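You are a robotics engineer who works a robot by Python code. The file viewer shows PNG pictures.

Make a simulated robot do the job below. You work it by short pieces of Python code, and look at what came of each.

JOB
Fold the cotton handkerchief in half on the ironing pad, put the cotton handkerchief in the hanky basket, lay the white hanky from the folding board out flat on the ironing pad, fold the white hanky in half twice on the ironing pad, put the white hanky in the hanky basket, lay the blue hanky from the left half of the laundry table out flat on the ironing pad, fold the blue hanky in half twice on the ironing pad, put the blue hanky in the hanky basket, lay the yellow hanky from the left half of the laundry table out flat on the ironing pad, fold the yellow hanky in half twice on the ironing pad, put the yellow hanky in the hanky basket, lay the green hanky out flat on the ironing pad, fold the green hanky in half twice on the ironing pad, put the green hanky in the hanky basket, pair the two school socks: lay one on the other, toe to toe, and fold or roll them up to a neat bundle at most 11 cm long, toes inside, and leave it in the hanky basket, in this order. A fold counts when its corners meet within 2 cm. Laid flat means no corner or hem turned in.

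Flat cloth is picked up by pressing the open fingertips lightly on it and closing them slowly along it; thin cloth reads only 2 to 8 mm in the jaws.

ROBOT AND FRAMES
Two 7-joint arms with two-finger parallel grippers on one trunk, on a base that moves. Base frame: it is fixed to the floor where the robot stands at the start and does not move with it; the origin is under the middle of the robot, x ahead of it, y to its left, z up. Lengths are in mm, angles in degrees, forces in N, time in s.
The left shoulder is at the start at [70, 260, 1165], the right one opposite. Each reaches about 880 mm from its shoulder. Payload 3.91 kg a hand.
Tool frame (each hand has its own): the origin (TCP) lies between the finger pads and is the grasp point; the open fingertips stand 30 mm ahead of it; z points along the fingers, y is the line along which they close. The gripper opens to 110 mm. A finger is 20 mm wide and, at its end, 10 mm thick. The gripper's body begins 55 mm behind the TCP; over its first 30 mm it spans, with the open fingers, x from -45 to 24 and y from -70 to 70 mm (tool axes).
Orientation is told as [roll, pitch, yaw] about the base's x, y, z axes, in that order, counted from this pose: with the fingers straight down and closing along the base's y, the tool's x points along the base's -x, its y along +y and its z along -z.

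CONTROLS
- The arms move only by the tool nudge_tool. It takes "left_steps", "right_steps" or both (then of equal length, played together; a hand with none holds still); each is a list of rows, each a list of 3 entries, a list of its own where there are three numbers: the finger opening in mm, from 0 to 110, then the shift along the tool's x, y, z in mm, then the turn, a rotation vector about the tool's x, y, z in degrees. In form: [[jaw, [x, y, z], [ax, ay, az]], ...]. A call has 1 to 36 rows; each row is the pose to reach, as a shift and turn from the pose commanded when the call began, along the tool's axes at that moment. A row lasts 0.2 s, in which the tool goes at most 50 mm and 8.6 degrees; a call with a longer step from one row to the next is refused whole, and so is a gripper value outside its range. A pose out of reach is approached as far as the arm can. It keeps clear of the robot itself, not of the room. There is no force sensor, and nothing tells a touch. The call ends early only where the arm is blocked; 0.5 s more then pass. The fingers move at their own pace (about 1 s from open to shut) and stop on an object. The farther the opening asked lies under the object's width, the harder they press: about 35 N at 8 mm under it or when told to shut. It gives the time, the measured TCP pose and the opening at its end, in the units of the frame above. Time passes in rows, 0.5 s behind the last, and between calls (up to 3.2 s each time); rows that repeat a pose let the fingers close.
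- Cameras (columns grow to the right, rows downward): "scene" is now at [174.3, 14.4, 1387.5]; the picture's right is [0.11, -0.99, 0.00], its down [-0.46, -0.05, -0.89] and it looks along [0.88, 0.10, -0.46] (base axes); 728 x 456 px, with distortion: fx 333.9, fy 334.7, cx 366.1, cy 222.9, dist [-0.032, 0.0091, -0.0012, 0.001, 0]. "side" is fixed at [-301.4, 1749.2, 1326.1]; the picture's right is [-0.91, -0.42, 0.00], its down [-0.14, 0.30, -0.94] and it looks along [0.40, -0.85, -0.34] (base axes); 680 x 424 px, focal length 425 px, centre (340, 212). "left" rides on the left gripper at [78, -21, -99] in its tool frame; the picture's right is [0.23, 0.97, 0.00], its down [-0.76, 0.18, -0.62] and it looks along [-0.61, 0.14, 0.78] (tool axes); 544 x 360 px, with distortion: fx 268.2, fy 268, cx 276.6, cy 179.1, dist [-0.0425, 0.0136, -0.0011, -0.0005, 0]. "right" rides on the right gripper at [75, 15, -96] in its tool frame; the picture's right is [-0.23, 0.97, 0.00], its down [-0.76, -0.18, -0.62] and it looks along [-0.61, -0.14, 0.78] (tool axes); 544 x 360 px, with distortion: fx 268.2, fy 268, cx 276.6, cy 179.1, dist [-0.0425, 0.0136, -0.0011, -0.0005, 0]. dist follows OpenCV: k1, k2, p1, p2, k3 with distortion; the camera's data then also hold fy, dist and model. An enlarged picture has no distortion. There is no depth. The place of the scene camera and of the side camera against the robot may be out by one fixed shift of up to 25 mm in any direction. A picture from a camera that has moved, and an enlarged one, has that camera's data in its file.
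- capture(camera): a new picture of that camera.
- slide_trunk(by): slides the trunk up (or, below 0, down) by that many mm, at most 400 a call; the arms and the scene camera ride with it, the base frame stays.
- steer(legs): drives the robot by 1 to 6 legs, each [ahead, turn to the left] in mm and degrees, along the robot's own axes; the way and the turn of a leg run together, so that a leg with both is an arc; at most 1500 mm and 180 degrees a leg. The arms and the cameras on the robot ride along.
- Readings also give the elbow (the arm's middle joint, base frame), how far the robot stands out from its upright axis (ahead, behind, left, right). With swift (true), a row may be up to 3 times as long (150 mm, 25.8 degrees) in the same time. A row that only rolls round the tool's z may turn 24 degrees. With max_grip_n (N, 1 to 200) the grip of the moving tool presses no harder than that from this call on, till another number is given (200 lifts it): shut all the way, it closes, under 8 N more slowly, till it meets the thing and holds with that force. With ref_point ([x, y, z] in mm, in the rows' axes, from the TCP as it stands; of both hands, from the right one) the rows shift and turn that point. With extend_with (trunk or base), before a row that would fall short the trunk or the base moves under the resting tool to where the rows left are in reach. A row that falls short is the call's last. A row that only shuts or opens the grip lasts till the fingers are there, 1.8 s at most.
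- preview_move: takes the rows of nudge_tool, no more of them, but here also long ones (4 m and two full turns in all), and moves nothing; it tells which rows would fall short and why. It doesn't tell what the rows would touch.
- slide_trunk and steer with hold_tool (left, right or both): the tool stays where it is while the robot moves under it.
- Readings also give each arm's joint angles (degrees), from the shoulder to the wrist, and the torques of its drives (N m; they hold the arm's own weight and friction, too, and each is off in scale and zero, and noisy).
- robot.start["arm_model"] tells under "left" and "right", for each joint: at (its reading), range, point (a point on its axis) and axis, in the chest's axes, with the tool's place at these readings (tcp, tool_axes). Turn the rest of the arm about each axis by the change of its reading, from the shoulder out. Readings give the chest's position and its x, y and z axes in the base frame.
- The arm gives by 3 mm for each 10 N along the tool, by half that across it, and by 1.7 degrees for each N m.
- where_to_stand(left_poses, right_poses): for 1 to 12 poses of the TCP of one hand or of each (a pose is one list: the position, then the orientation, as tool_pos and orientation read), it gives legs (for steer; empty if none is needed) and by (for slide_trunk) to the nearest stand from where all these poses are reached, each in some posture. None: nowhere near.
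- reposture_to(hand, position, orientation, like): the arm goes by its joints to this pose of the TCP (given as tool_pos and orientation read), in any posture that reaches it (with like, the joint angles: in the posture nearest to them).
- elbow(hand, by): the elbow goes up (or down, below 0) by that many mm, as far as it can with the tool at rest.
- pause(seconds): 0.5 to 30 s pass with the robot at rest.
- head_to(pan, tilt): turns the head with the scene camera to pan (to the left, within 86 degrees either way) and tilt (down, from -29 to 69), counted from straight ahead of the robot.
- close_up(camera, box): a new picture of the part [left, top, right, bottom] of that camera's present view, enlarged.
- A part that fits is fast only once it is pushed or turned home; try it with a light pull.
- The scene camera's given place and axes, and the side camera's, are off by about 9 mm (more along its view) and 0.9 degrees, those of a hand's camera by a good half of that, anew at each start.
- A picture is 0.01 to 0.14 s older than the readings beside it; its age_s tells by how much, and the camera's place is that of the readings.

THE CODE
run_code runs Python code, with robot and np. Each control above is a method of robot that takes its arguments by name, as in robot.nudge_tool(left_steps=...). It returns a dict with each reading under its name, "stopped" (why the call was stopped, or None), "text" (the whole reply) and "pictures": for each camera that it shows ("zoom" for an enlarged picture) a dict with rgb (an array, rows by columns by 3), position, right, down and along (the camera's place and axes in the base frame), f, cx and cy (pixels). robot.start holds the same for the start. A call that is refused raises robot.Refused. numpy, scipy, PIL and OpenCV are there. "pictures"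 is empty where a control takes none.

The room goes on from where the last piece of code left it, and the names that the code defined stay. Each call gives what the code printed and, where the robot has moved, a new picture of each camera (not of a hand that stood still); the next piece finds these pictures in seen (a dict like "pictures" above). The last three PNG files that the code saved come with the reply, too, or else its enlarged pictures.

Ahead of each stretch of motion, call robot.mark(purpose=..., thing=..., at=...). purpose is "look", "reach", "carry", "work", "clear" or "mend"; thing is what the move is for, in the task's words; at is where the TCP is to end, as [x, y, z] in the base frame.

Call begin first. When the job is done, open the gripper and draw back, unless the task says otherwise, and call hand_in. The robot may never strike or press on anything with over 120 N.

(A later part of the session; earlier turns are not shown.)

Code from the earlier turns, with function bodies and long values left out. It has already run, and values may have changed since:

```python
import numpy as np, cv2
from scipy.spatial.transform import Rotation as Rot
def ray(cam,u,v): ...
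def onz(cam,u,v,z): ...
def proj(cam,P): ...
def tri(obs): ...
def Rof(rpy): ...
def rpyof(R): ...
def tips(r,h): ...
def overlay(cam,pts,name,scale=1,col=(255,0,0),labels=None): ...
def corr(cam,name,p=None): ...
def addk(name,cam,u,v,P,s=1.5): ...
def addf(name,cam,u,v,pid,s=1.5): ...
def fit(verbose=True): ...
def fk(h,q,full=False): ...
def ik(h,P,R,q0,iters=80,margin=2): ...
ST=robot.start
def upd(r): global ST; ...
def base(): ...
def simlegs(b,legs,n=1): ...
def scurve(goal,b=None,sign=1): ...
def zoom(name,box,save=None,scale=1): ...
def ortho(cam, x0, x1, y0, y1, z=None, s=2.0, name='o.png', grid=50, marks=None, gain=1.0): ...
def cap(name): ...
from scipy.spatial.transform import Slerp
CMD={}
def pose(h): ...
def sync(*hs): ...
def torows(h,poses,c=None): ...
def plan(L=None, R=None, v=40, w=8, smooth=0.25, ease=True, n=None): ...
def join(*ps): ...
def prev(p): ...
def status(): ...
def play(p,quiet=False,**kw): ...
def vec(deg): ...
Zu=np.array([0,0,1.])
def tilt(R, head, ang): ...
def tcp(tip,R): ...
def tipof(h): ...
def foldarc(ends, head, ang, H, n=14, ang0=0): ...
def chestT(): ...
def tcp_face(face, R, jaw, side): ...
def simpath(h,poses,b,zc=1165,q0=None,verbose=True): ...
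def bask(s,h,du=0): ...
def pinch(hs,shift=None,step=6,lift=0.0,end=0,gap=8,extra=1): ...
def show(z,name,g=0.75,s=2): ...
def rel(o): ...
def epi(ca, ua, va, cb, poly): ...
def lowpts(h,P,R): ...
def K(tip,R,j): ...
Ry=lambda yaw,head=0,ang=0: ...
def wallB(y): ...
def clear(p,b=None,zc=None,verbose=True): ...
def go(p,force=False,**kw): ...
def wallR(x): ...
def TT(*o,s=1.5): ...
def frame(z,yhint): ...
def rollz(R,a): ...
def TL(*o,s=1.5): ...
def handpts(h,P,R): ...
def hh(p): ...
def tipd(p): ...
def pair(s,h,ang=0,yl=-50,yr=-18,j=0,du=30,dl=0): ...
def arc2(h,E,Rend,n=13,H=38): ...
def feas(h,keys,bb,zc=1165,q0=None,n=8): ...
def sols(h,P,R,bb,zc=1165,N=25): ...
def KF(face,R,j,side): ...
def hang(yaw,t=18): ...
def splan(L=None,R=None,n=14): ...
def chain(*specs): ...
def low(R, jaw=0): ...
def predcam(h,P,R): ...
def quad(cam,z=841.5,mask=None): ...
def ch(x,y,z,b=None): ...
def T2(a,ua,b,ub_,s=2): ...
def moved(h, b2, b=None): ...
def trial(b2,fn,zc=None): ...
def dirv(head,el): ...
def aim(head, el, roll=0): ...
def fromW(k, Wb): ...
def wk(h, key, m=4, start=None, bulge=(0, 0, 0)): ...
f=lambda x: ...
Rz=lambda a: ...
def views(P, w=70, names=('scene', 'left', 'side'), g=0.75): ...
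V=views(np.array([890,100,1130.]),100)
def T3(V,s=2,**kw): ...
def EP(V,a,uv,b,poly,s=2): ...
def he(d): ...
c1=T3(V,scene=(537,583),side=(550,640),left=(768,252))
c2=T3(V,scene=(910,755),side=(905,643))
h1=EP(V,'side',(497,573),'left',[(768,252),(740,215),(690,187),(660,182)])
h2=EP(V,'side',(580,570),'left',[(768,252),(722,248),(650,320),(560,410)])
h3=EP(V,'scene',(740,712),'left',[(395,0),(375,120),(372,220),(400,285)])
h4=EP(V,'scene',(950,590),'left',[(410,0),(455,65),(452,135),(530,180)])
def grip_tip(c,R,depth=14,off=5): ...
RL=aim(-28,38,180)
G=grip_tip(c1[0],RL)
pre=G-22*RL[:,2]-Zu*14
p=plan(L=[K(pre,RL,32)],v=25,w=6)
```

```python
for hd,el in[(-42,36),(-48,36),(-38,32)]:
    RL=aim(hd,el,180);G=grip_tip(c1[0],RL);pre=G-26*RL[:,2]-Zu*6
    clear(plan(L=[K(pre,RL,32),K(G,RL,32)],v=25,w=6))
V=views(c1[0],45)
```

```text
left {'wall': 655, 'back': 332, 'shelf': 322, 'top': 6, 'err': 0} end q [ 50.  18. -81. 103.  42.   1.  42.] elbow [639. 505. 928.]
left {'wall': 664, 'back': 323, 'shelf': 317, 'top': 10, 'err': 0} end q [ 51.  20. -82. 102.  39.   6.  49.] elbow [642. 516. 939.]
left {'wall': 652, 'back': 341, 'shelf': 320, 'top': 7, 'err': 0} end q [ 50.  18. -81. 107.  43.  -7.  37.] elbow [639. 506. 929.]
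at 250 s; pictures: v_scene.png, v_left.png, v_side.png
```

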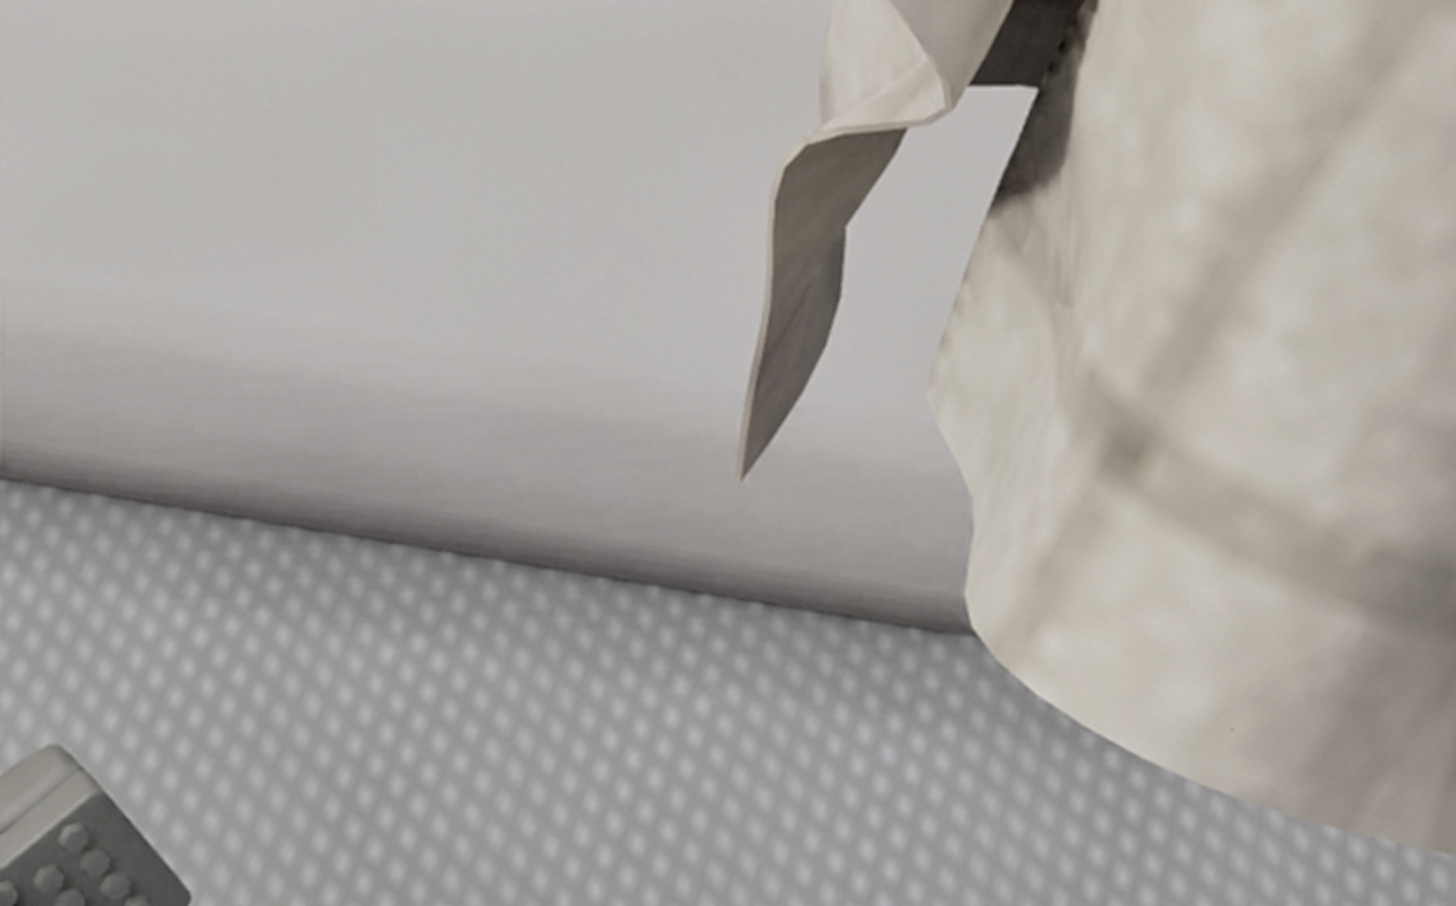

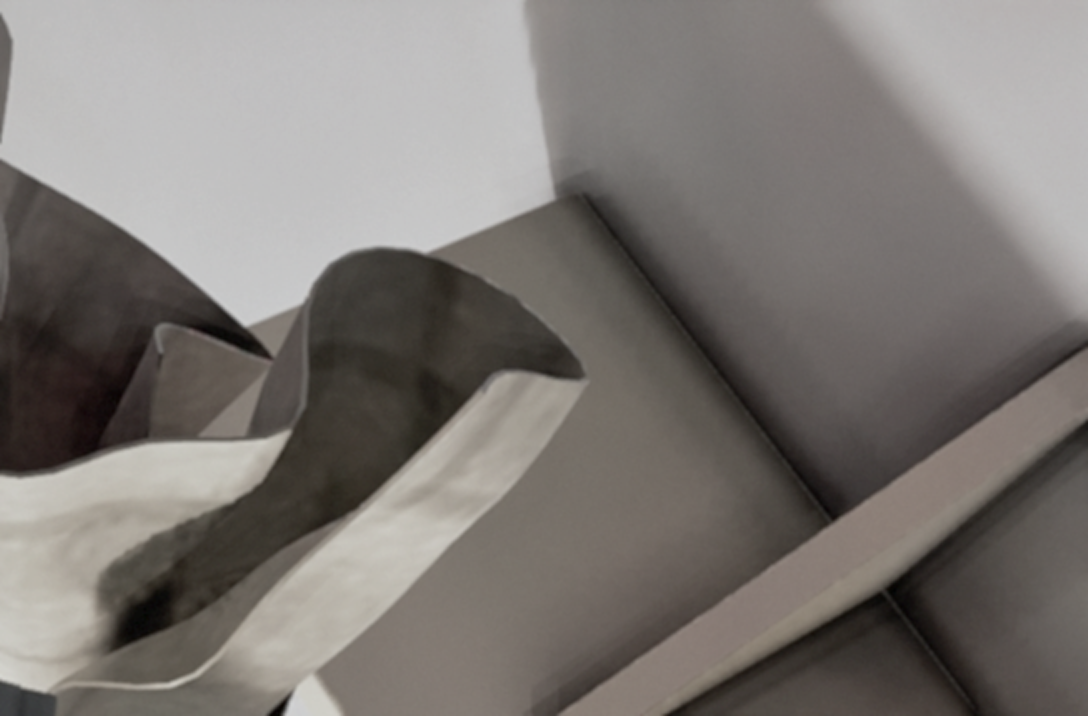

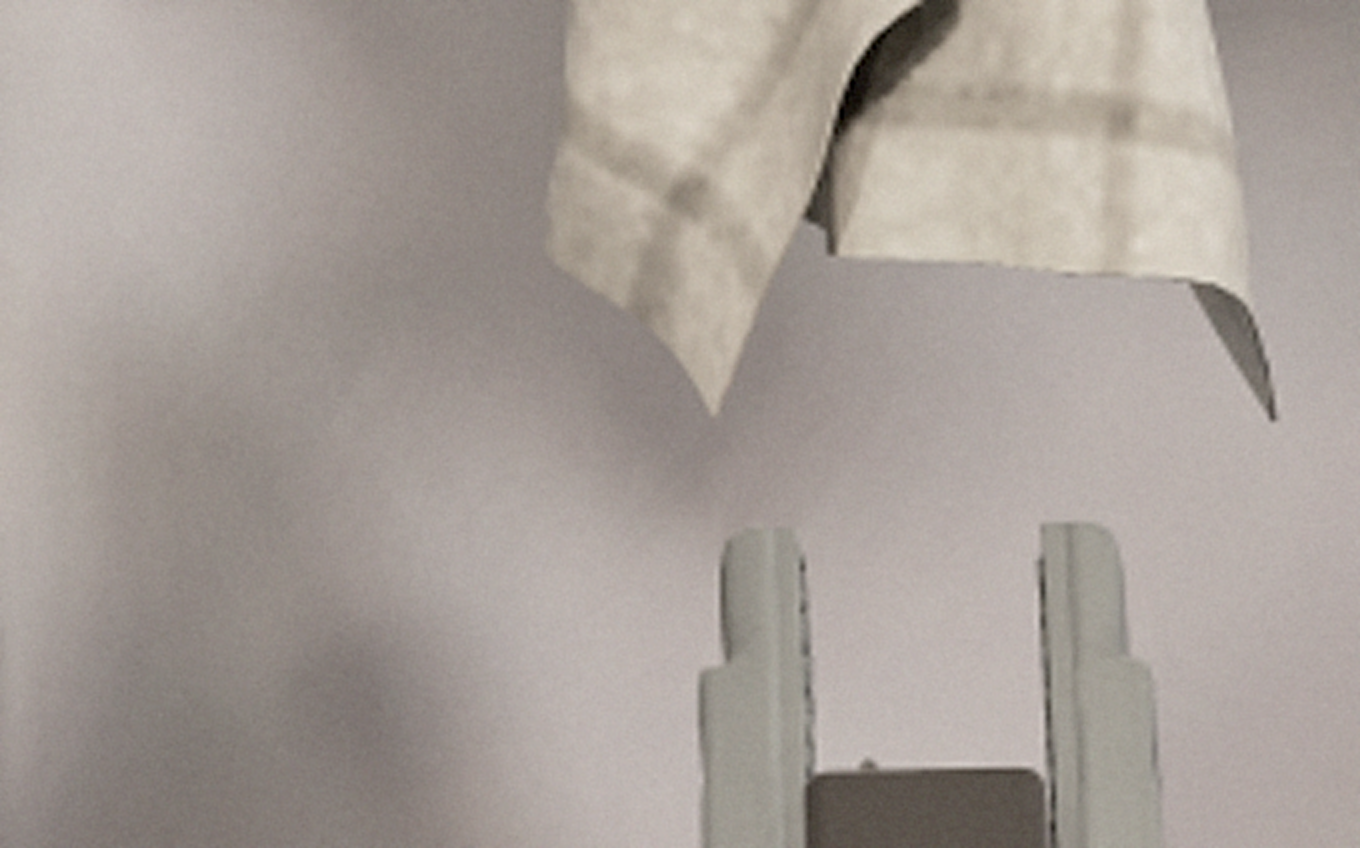

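```python
c1=T3(V,scene=(742,480),side=(715,415),left=(585,378));print(c1,T3(V,scene=(742,480),left=(585,378)),T3(V,scene=(742,480),side=(715,415)))
def clear(p,b=None,zc=None,verbose=True):
    b=base() if b is None else b; zc=ST['chest position'][2] if zc is None else zc
    A=Rot.from_euler('z',b[2],degrees=True).as_matrix();c=np.array([b[0],b[1],zc]);ok=True
    for h in p:
        q=np.array(ST[h+'_joint angles']);m=dict(wall=999,back=999,shelf=999,top=999,err=0)
        for P,R,_ in p[h]:
            q,e=ik(h,A.T@(np.array(P)-c),A.T@R,q,margin=0.3);pts=c+fk(h,q,True)[2]@A.T
            sy=-21 if h=='left' else 15
            S=[(pts[3],72),(pts[4],60),(pts[5],55),((pts[3]+pts[4])/2,50),((pts[3]+pts[1])/2,65),(P+R@np.array([85,sy,-103]),28)]+[(P+R@np.array([x,y,z]),4) for x in(-45,24) for y in(-70,70) for z in(-55,-110)]
            m['err']=max(m['err'],e)
            for s,rad in S:
                m['wall']=min(m['wall'],s[1]-rad-wallR(s[0]));m['back']=min(m['back'],wallB(s[1])-s[0]-rad)
                d=np.linalg.norm([max(0,1018+0.082*(s[1]+70)-s[0]),max(0,-75-s[1]),max(0,1372-s[2],s[2]-1700)])-rad;m['shelf']=min(m['shelf'],d)
                m['top']=min(m['top'],np.hypot(max(0,655+0.082*s[1]-s[0]),max(0,s[2]-(850 if s[1]>400 else 840)))-rad)
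        if verbose: print(h,{k:round(x) for k,x in m.items()},'end q',q.round(0),'elbow',pts[3].round(0))
        ok&= m['wall']>30 and m['back']>12 and m['shelf']>25 and m['top']>8
    return ok
RL=aim(-45,36,180);G=grip_tip(c1[0],RL);pre=G-30*RL[:,2]-Zu*4
p=plan(L=[K(pre,RL,32),K(G,RL,32)],v=18,w=6);go(p)
V=views(c1[0],40)
```

```text
(array([ 910. ,  137.2, 1084.4]), [2.6, 4.4, 5.4]) (array([ 912.4,  138.4, 1081.7]), [3.1, 3.1]) (array([ 905.7,  136. , 1086.3]), [1.4, 1.4])
left {'wall': 660, 'back': 327, 'shelf': 320, 'top': 7, 'err': 0} end q [ 51.  19. -82. 103.  41.   4.  45.] elbow [640. 511. 934.]
7 rows; every row is in reach
Traceback (most recent call last):
  File "code162", line 21, in <module>
    p=plan(L=[K(pre,RL,32),K(G,RL,32)],v=18,w=6);go(p)
                                                 ~~^^^
  File "code51", line 24, in go
    raise RuntimeError('not played')
RuntimeError: not played
at 250 s; pictures: scene, side
```

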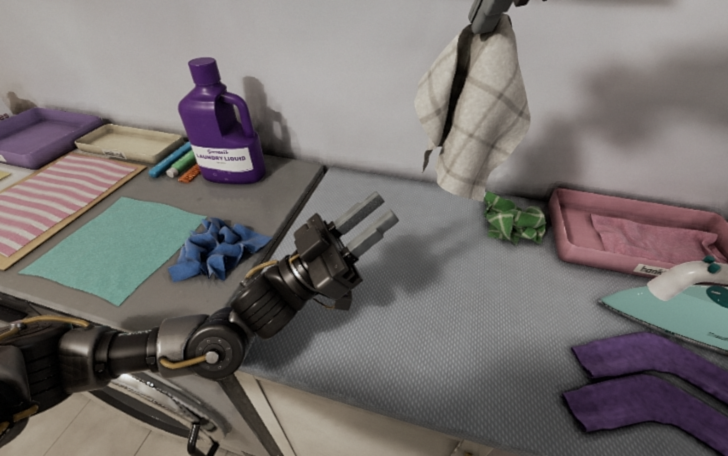

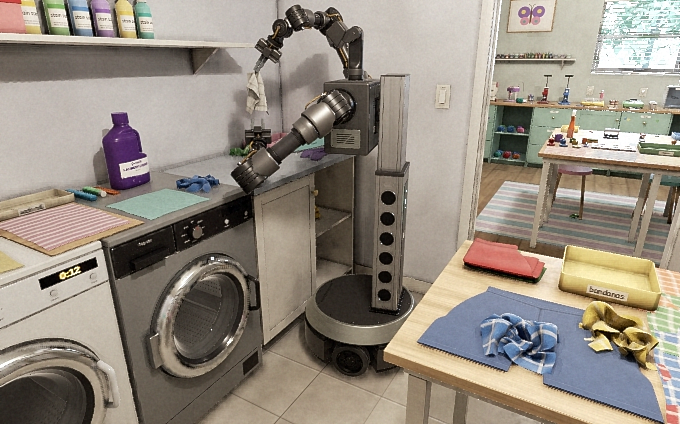

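```python
pre=G-32*vec(-45)-Zu*10
p=plan(L=[K(pre,RL,32),K(G,RL,32)],v=18,w=6);go(p)
V=views(c1[0],40)
```

```text
left {'wall': 660, 'back': 327, 'shelf': 320, 'top': 16, 'err': 0} end q [ 51.  19. -82. 103.  41.   4.  45.] elbow [640. 511. 934.]
7 rows; every row is in reach
left [ 898.8  148.6 1078.9] [179.9, -53.9, 135.1] gap 31.7 err [ 0.   0.2 -0.1] 0.1 q [51, 19, -82, 102, 41, 4, 45] tq [20.99, -1.64, 7.45, 5.46] elb [640.0, 511.0, 934.0]
right [ 871.5   96.6 1303.6] [-37.9, 7.9, 112.3] gap 1.9 err [-0.1  0.6  0.2] 0.2 q [152, 14, -107, 102, -73, 20, 73] tq [13.97, 2.28, 3.77, -6.53] elb [652.0, -172.0, 1491.0]
t 252.3 chest [348.4, 102.2, 1164.1]
at 253 s; pictures: scene, left, side, v_scene.png, v_left.png, v_side.png
```

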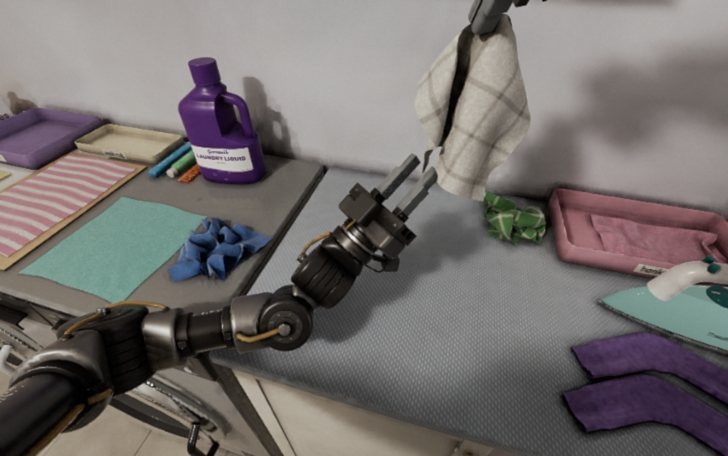

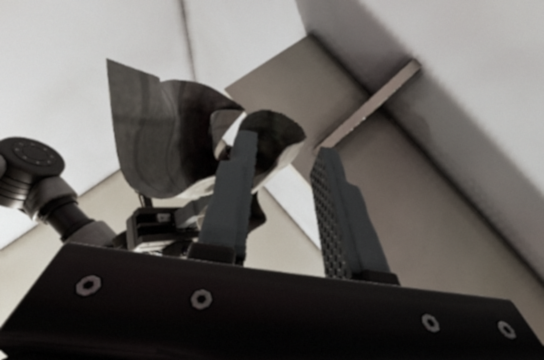

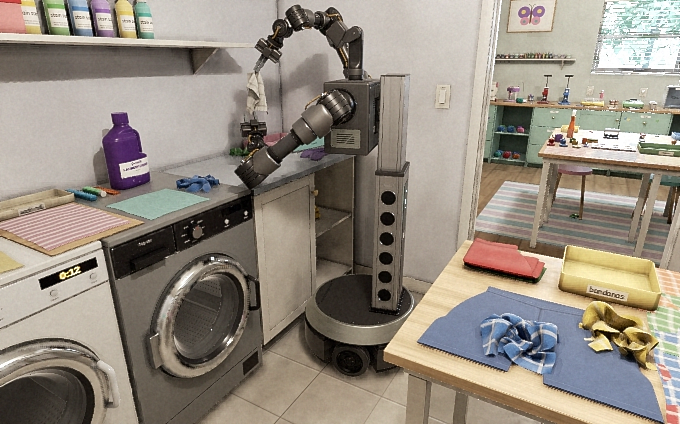

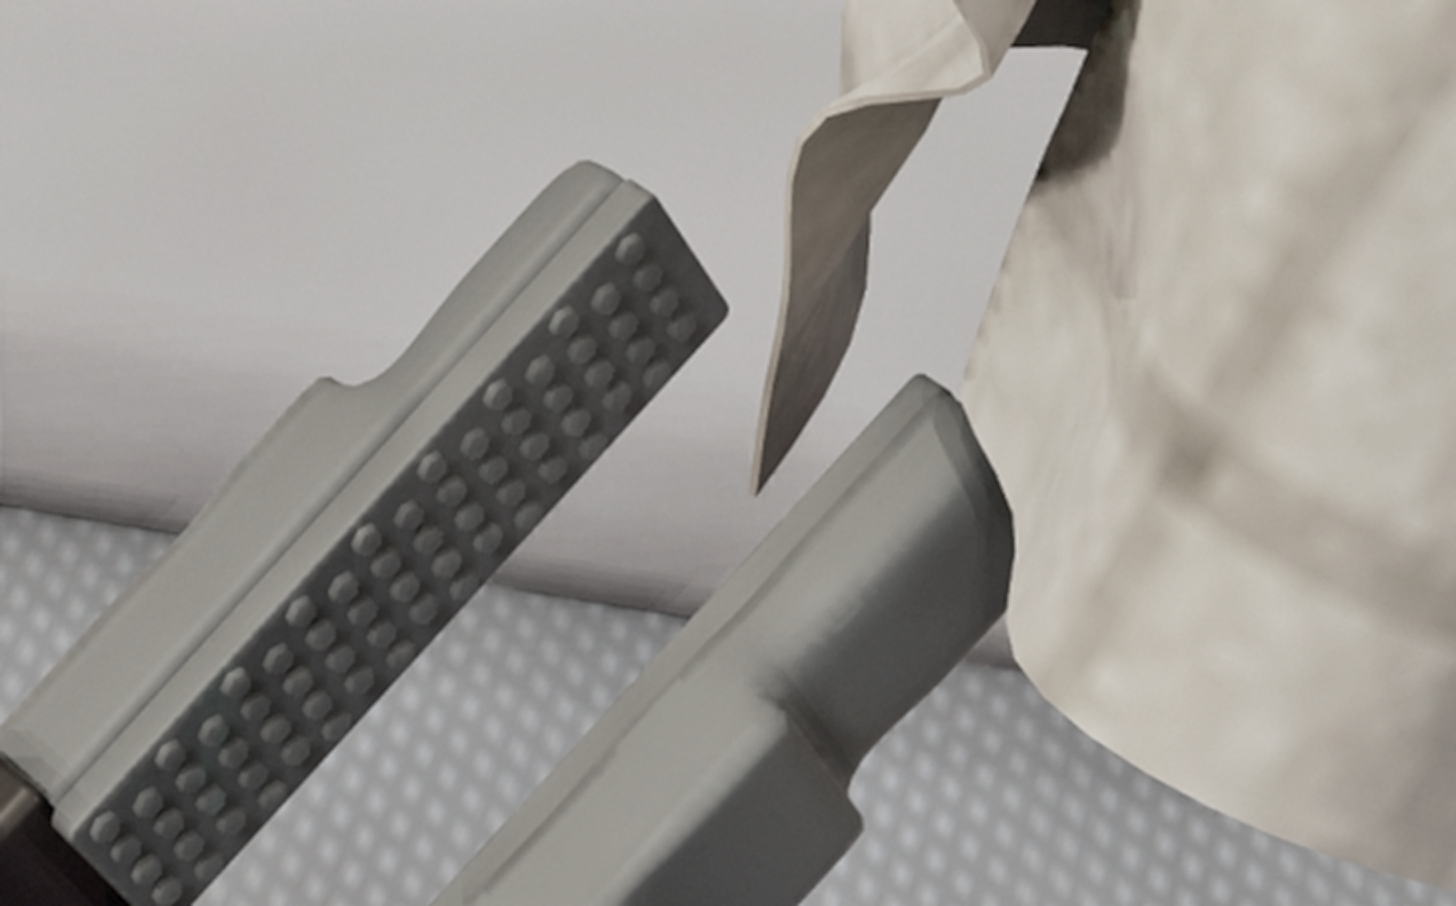

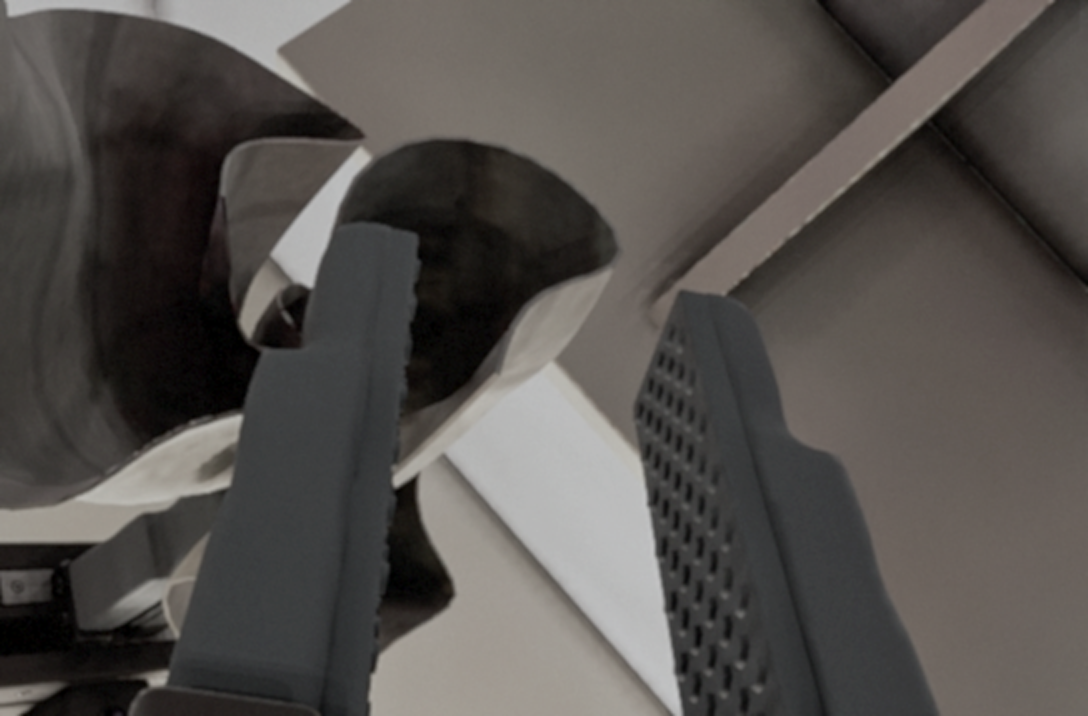

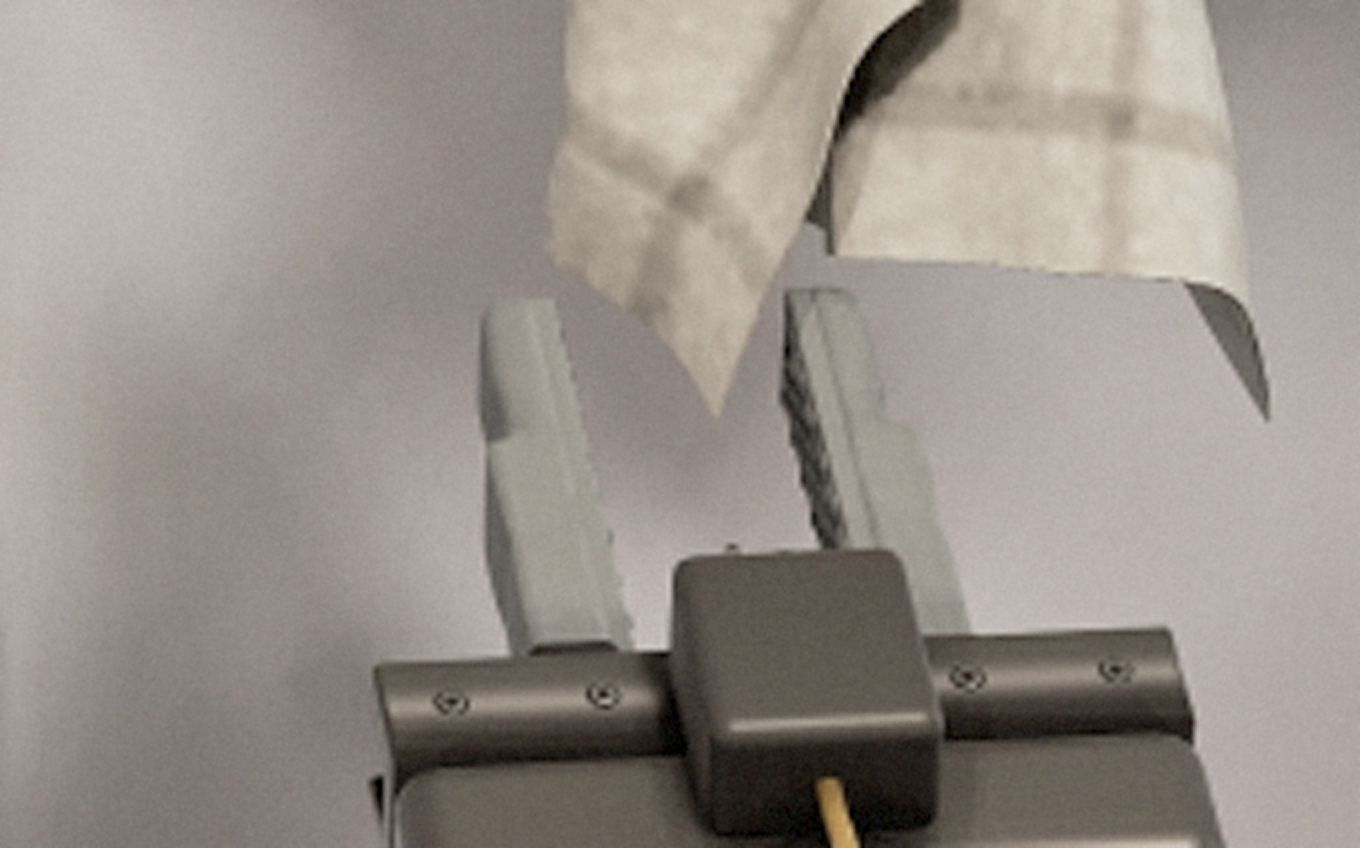

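```python
def intool(h,P): Q,R=pose(h);return (R.T@(np.array(P)-Q)).round(1)
tp=tips(ST,'left')
for k in V: print(k,(proj(V[k],tp)*2).round()[::2].tolist())
for kw in [dict(scene=(756,493),side=(718,415)),dict(scene=(756,493),left=(612,268)),dict(side=(718,415),left=(612,268))]:
    t_=T3(V,**kw);print(list(kw),t_,intool('left',t_[0]))
```

```text
scene [[916.0, 338.0], [991.0, 460.0], [663.0, 172.0], [744.0, 295.0]]
left [[392.0, 367.0], [421.0, 234.0], [627.0, 412.0], [676.0, 287.0]]
side [[790.0, 286.0], [785.0, 391.0], [568.0, 295.0], [564.0, 400.0]]
['scene', 'side'] (array([ 905.4,  135.8, 1086.4]), [1.3, 1.3]) [ 2.  -4.4 15.5]
['scene', 'left'] (array([ 919.6,  134.7, 1075.6]), [0.5, 0.5]) [17.1  4.9 17.9]
['side', 'left'] (array([ 918.4,  129.4, 1084.2]), [6.1, 6.1]) [11.9  0.3 25.3]
at 253 s; pictures: none, as the robot has not moved
```

```python
G2=G-4*RL[:,0]-2*RL[:,1]+1*RL[:,2]
p={'left':[K(G2,RL,32),K(G2,RL,20),K(G2,RL,10),K(G2,RL,0),K(G2,RL,0)]}
play(p,max_grip_n=20)
V=views(c1[0],40)
```

```text
left [ 896.5  148.3 1083.4] [179.9, -53.9, 135.1] gap 1.7 err [0.2 0.2 0.5] 0.1 q [51, 19, -82, 103, 41, 3, 45] tq [20.56, -0.97, 7.62, 5.01] elb [641.0, 512.0, 935.0]
right [ 871.5   96.6 1303.6] [-37.9, 7.8, 112.3] gap 1.9 err [-0.1  0.6  0.2] 0.2 q [152, 14, -107, 102, -73, 20, 73] tq [14.04, 1.76, 3.85, -6.4] elb [652.0, -172.0, 1491.0]
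t 255.1 chest [348.3, 102.2, 1164.1]
at 255 s; pictures: scene, left, side, v_scene.png, v_left.png, v_side.png
```

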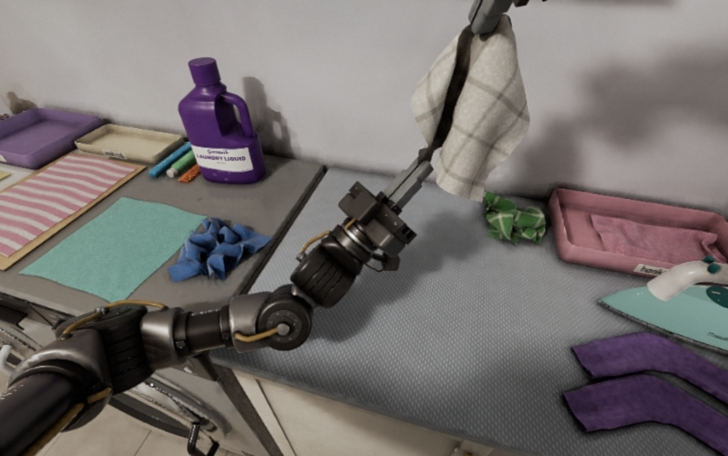

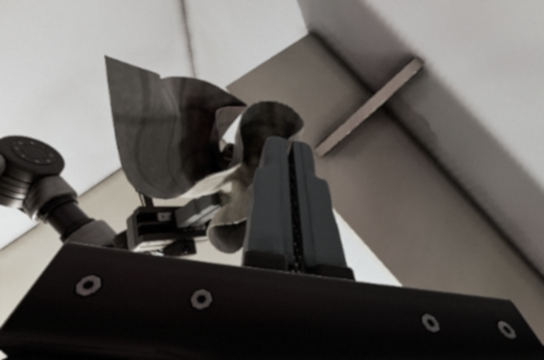

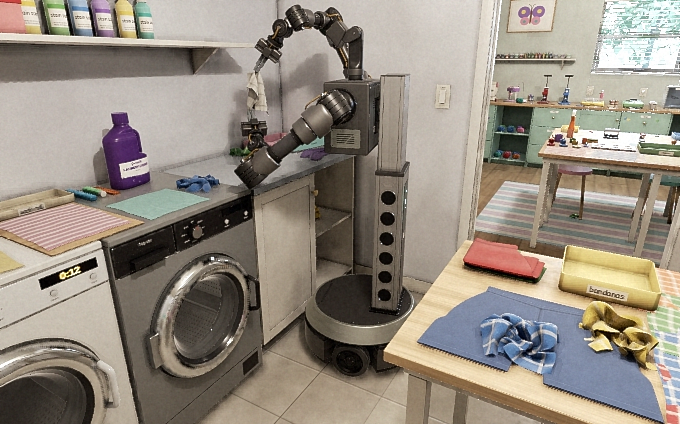

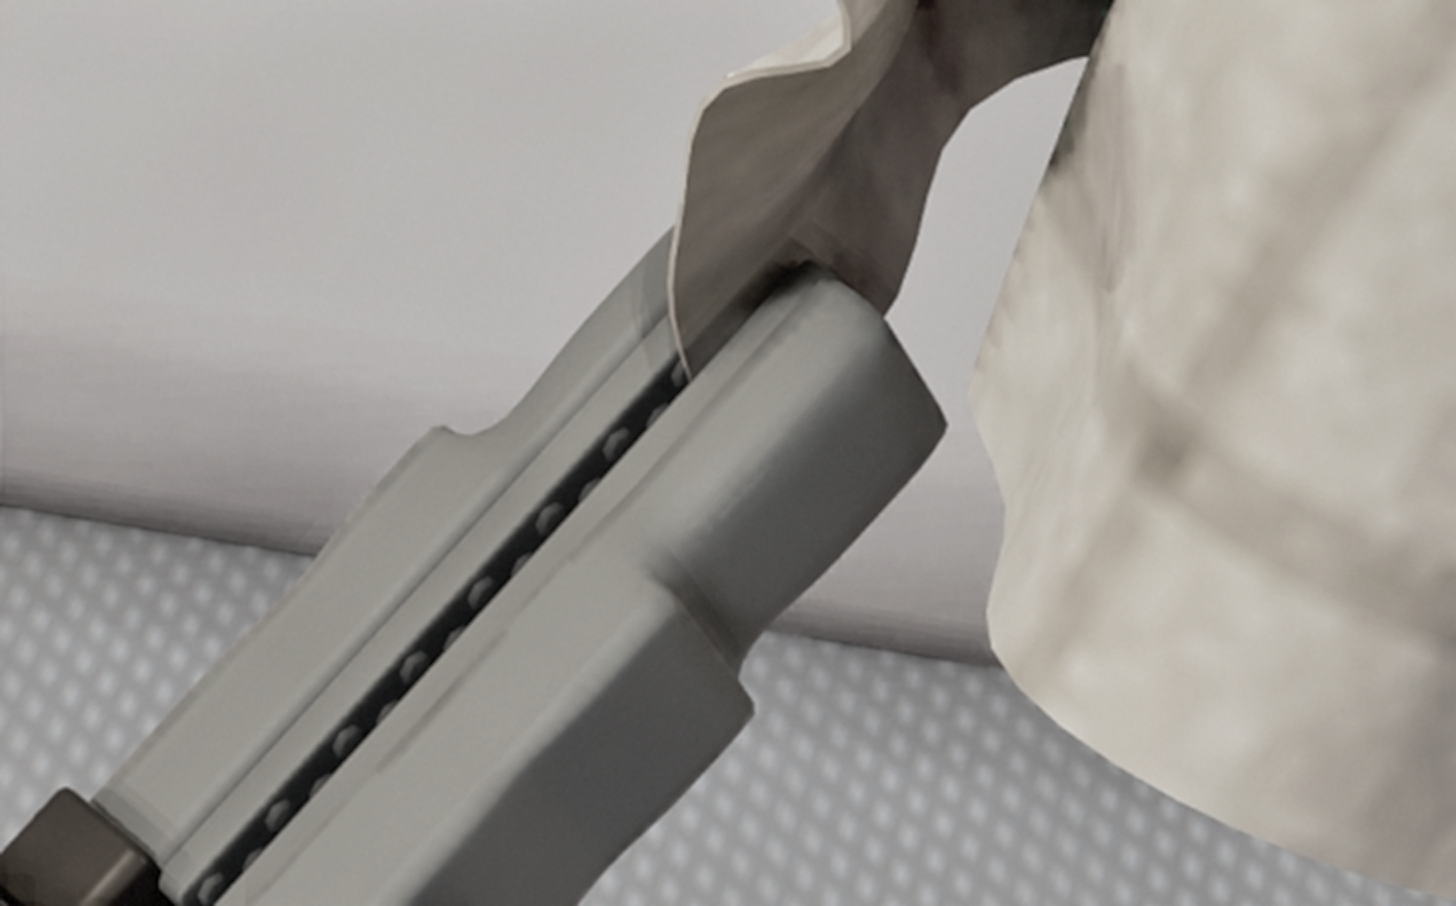

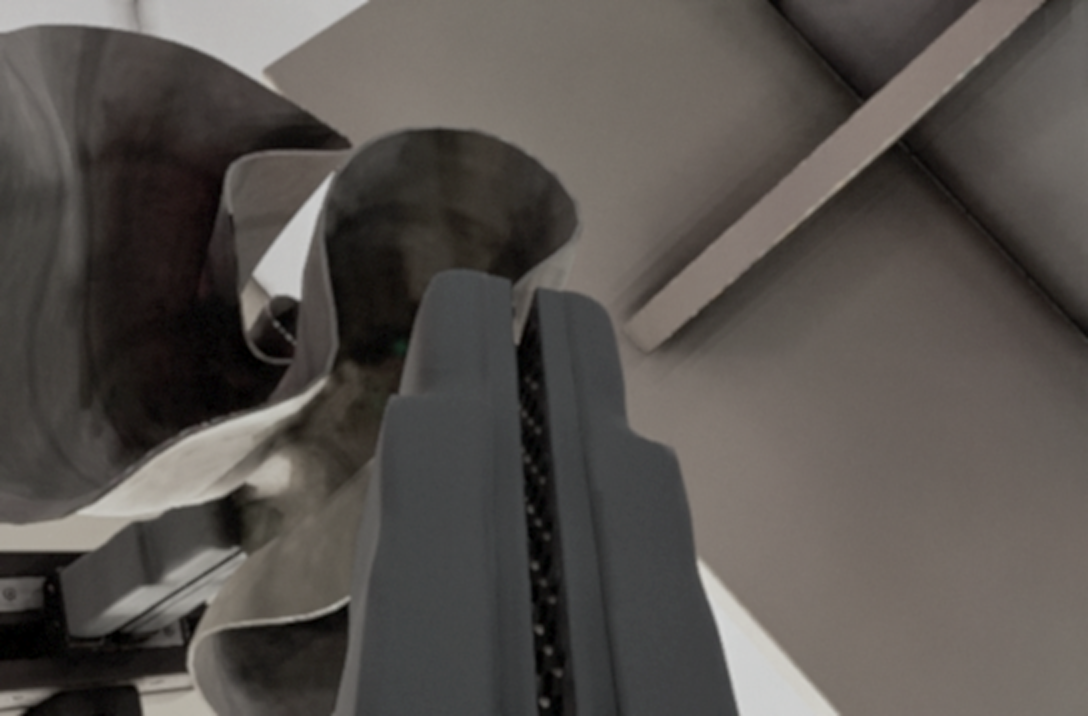

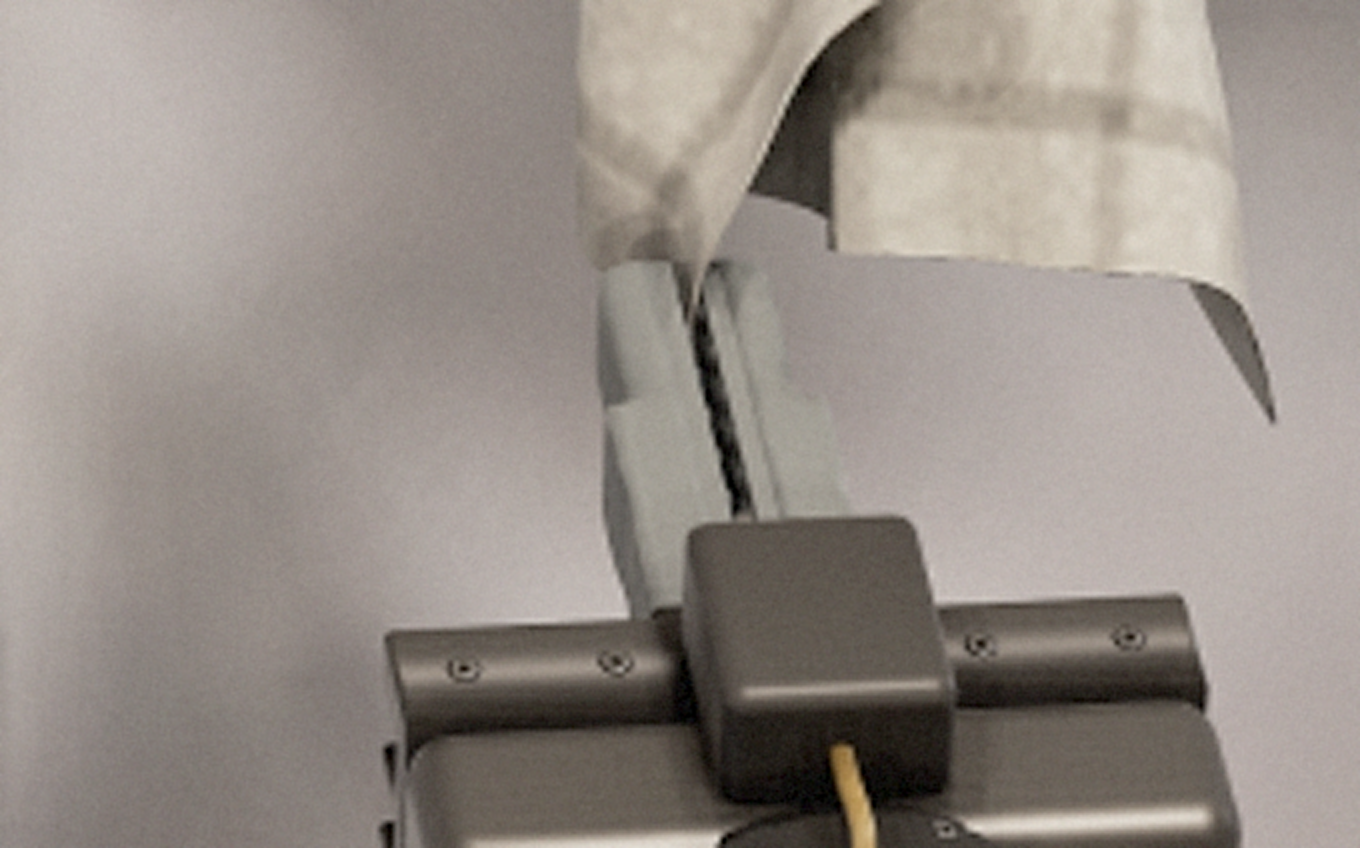

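```python
def sl(Ra,Rb,t): return Slerp([0,1],Rot.from_matrix([Ra,Rb]))(t).as_matrix()
RL3=Ry(-72,10,22);RR3=aim(72,-32,180);RL0=CMD['left'][1];RR0=CMD['right'][1]
kl=[K([905,185,1135],sl(RL0,RL3,1/3),0),K([892,197,1188],sl(RL0,RL3,2/3),0),K([880,190,1218],RL3,0)]
kr=[K([890,58,1238],sl(RR0,RR3,1/3),0),K([885,55,1150],sl(RR0,RR3,2/3),0),K([878,88,1085],RR3,0)]
RR4=aim(75,-10,180)
p=chain(lambda:splan(L=kl,R=kr,n=16),lambda:{'right':[K([878,88,1085],RR3,34)]*2},lambda:splan(R=[K([855,20,1030],RR4,34)],n=6))
print(hh(p));clear(p);prev(p)
```

```text
[169, 169, 168, 165, 162, 158, 153, 149, 146, 145, 144, 138, 128, 121, 120, 123, 126, 126, 126, 125, 125, 126, 128, 129, 130, 131, 131, 131, 131, 131, 136, 158, 192, 219, 235, 238]
right {'wall': -2, 'back': 308, 'shelf': 110, 'top': 101, 'err': 0} end q [  85.   71. -104.  130.    2.    6.   76.] elbow [ 667. -461. 1144.]
left {'wall': 635, 'back': 326, 'shelf': 119, 'top': 31, 'err': 0} end q [ 141.   -3. -105.   78.  -80.   32.   89.] elbow [ 619.  359. 1453.]
36 rows; every row is in reach
at 255 s; pictures: scene, side
```

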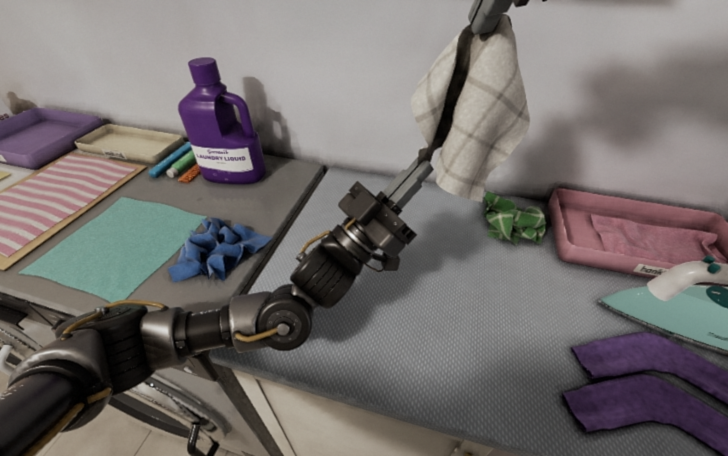

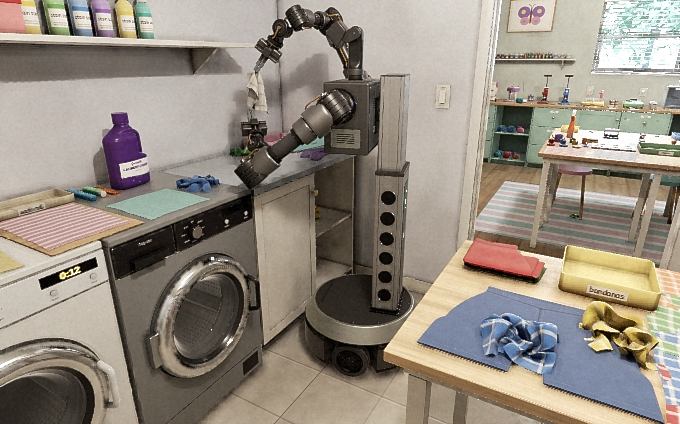

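```python
for dx,dy,hd in[(20,70,72),(20,70,85),(40,80,80),(20,100,80)]:
    D=np.array([dx,dy,0.]);RR3=aim(hd,-32,180);RR4=aim(hd+3,-10,180)
    kl=[K([905,185,1135]+D/3,sl(RL0,RL3,1/3),0),K([892,197,1188]+D*2/3,sl(RL0,RL3,2/3),0),K([880,190,1218]+D,RL3,0)]
    kr=[K([890,58,1238]+D/3,sl(RR0,RR3,1/3),0),K([885,55,1150]+D*2/3,sl(RR0,RR3,2/3),0),K([878,88,1085]+D,RR3,0)]
    p=chain(lambda:splan(L=kl,R=kr,n=16),lambda:{'right':[K([878,88,1085]+D,RR3,34)]*2},lambda:splan(R=[K([860,35,1030]+D,RR4,34)],n=6))
    print(dx,dy,hd,min(hh(p)));clear(p)
```

```text
20 70 72 120
right {'wall': 66, 'back': 294, 'shelf': 106, 'top': 101, 'err': 0} end q [ 82.  57. -98. 125.   1.  -5.  78.] elbow [ 739. -398. 1127.]
left {'wall': 662, 'back': 311, 'shelf': 106, 'top': 31, 'err': 0} end q [ 139.    4. -106.   80.  -82.   29.   82.] elbow [ 625.  413. 1445.]
20 70 85 120
right {'wall': 75, 'back': 281, 'shelf': 101, 'top': 101, 'err': 0} end q [ 83.  55. -97. 116.  -3.  16.  77.] elbow [ 747. -390. 1130.]
left {'wall': 662, 'back': 311, 'shelf': 106, 'top': 31, 'err': 0} end q [ 139.    4. -106.   80.  -82.   29.   82.] elbow [ 625.  413. 1445.]
40 80 80 120
right {'wall': 84, 'back': 266, 'shelf': 97, 'top': 101, 'err': 0} end q [ 83.  53. -97. 115.  -2.  10.  78.] elbow [ 754. -381. 1128.]
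left {'wall': 662, 'back': 292, 'shelf': 89, 'top': 31, 'err': 0} end q [ 138.    3. -108.   74.  -82.   29.   77.] elbow [ 633.  408. 1438.]
20 100 80 120
right {'wall': 94, 'back': 288, 'shelf': 104, 'top': 101, 'err': 0} end q [ 82.  52. -96. 119.  -2.   5.  78.] elbow [ 761. -372. 1124.]
left {'wall': 662, 'back': 314, 'shelf': 108, 'top': 31, 'err': 0} end q [ 139.    8. -106.   82.  -82.   28.   80.] elbow [ 622.  438. 1443.]
at 255 s; pictures: none, as the robot has not moved
```

```python
D=np.array([20,70,0.]);hd=78;RR3=aim(hd,-32,180);RR4=aim(hd+3,-10,180)
kl=[K([905,185,1135]+D/3,sl(RL0,RL3,1/3),0),K([892,197,1188]+D*2/3,sl(RL0,RL3,2/3),0),K([880,190,1218]+D,RL3,0)]
kr=[K([890,58,1238]+D/3,sl(RR0,RR3,1/3),0),K([885,55,1150]+D*2/3,sl(RR0,RR3,2/3),0),K([878,88,1085]+D,RR3,0)]
robot.mark(purpose='work',thing='white hanky',at=kl[-1][0].round().tolist())
p=chain(lambda:splan(L=kl,R=kr,n=16),lambda:{'right':[K([878,88,1085]+D,RR3,34)]},lambda:splan(R=[K([860,35,1020]+D,RR4,34)],n=6))
go(p)
```

```text
right {'wall': 70, 'back': 287, 'shelf': 104, 'top': 91, 'err': 0} end q [ 81.  56. -98. 120.  -0.   5.  77.] elbow [ 742. -395. 1124.]
left {'wall': 662, 'back': 311, 'shelf': 106, 'top': 31, 'err': 0} end q [ 139.    4. -106.   80.  -82.   29.   82.] elbow [ 625.  413. 1445.]
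35 rows; every row is in reach
left [ 888.8  258.2 1246. ] [22.0, -3.2, -72.6] gap 1.7 err [-0.1  0.2  0.2] 0.3 q [145, 3, -116, 83, -70, 35, 87] tq [19.27, 4.16, 4.27, -5.03] elb [601.0, 403.0, 1466.0]
right [ 875.6   76.3 1025.7] [-0.7, -79.9, 81.9] gap 33.8 err [0.2 0.5 0.5] 0.3 q [81, 56, -98, 120, -1, 5, 77] tq [17.04, 0.54, 8.0, 0.6] elb [742.0, -394.0, 1123.0]
t 262.8 chest [348.4, 102.1, 1163.8]
at 263 s; pictures: scene, right, left, side
```

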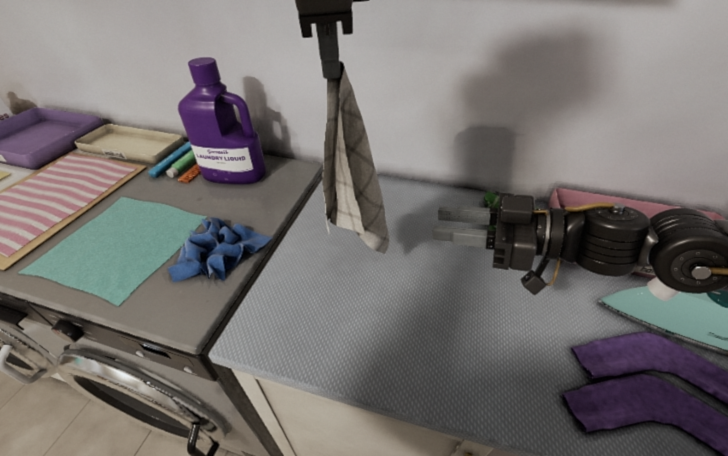

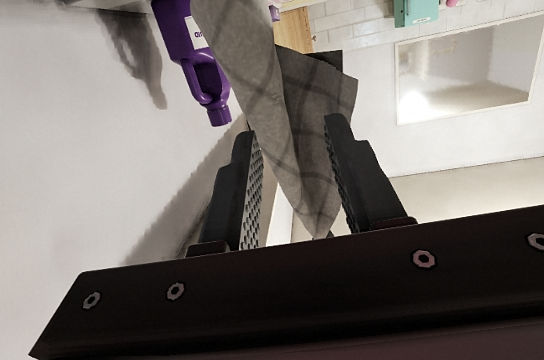

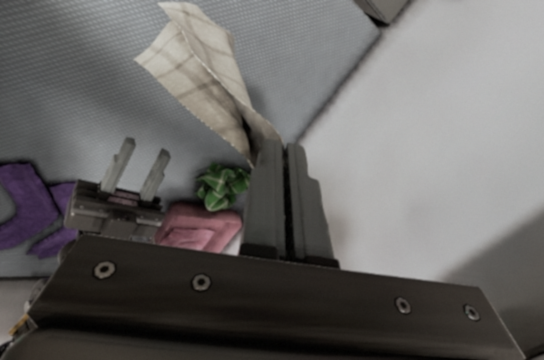

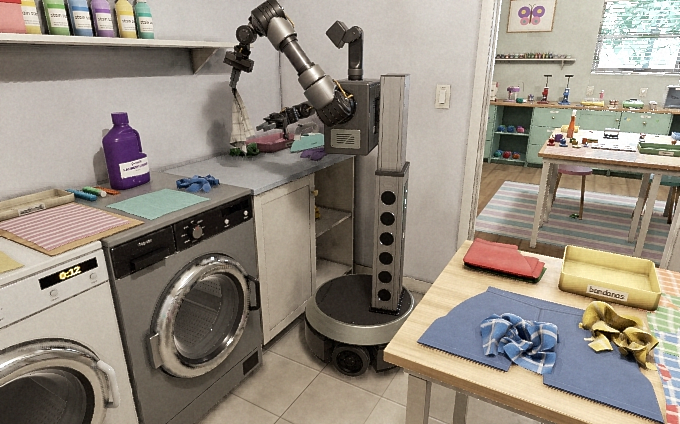

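```python
V=views(np.array([895,250,1060.]),190,names=('scene','side','right'))
```

```text
at 267 s; pictures: v_scene.png, v_side.png, v_right.png
```

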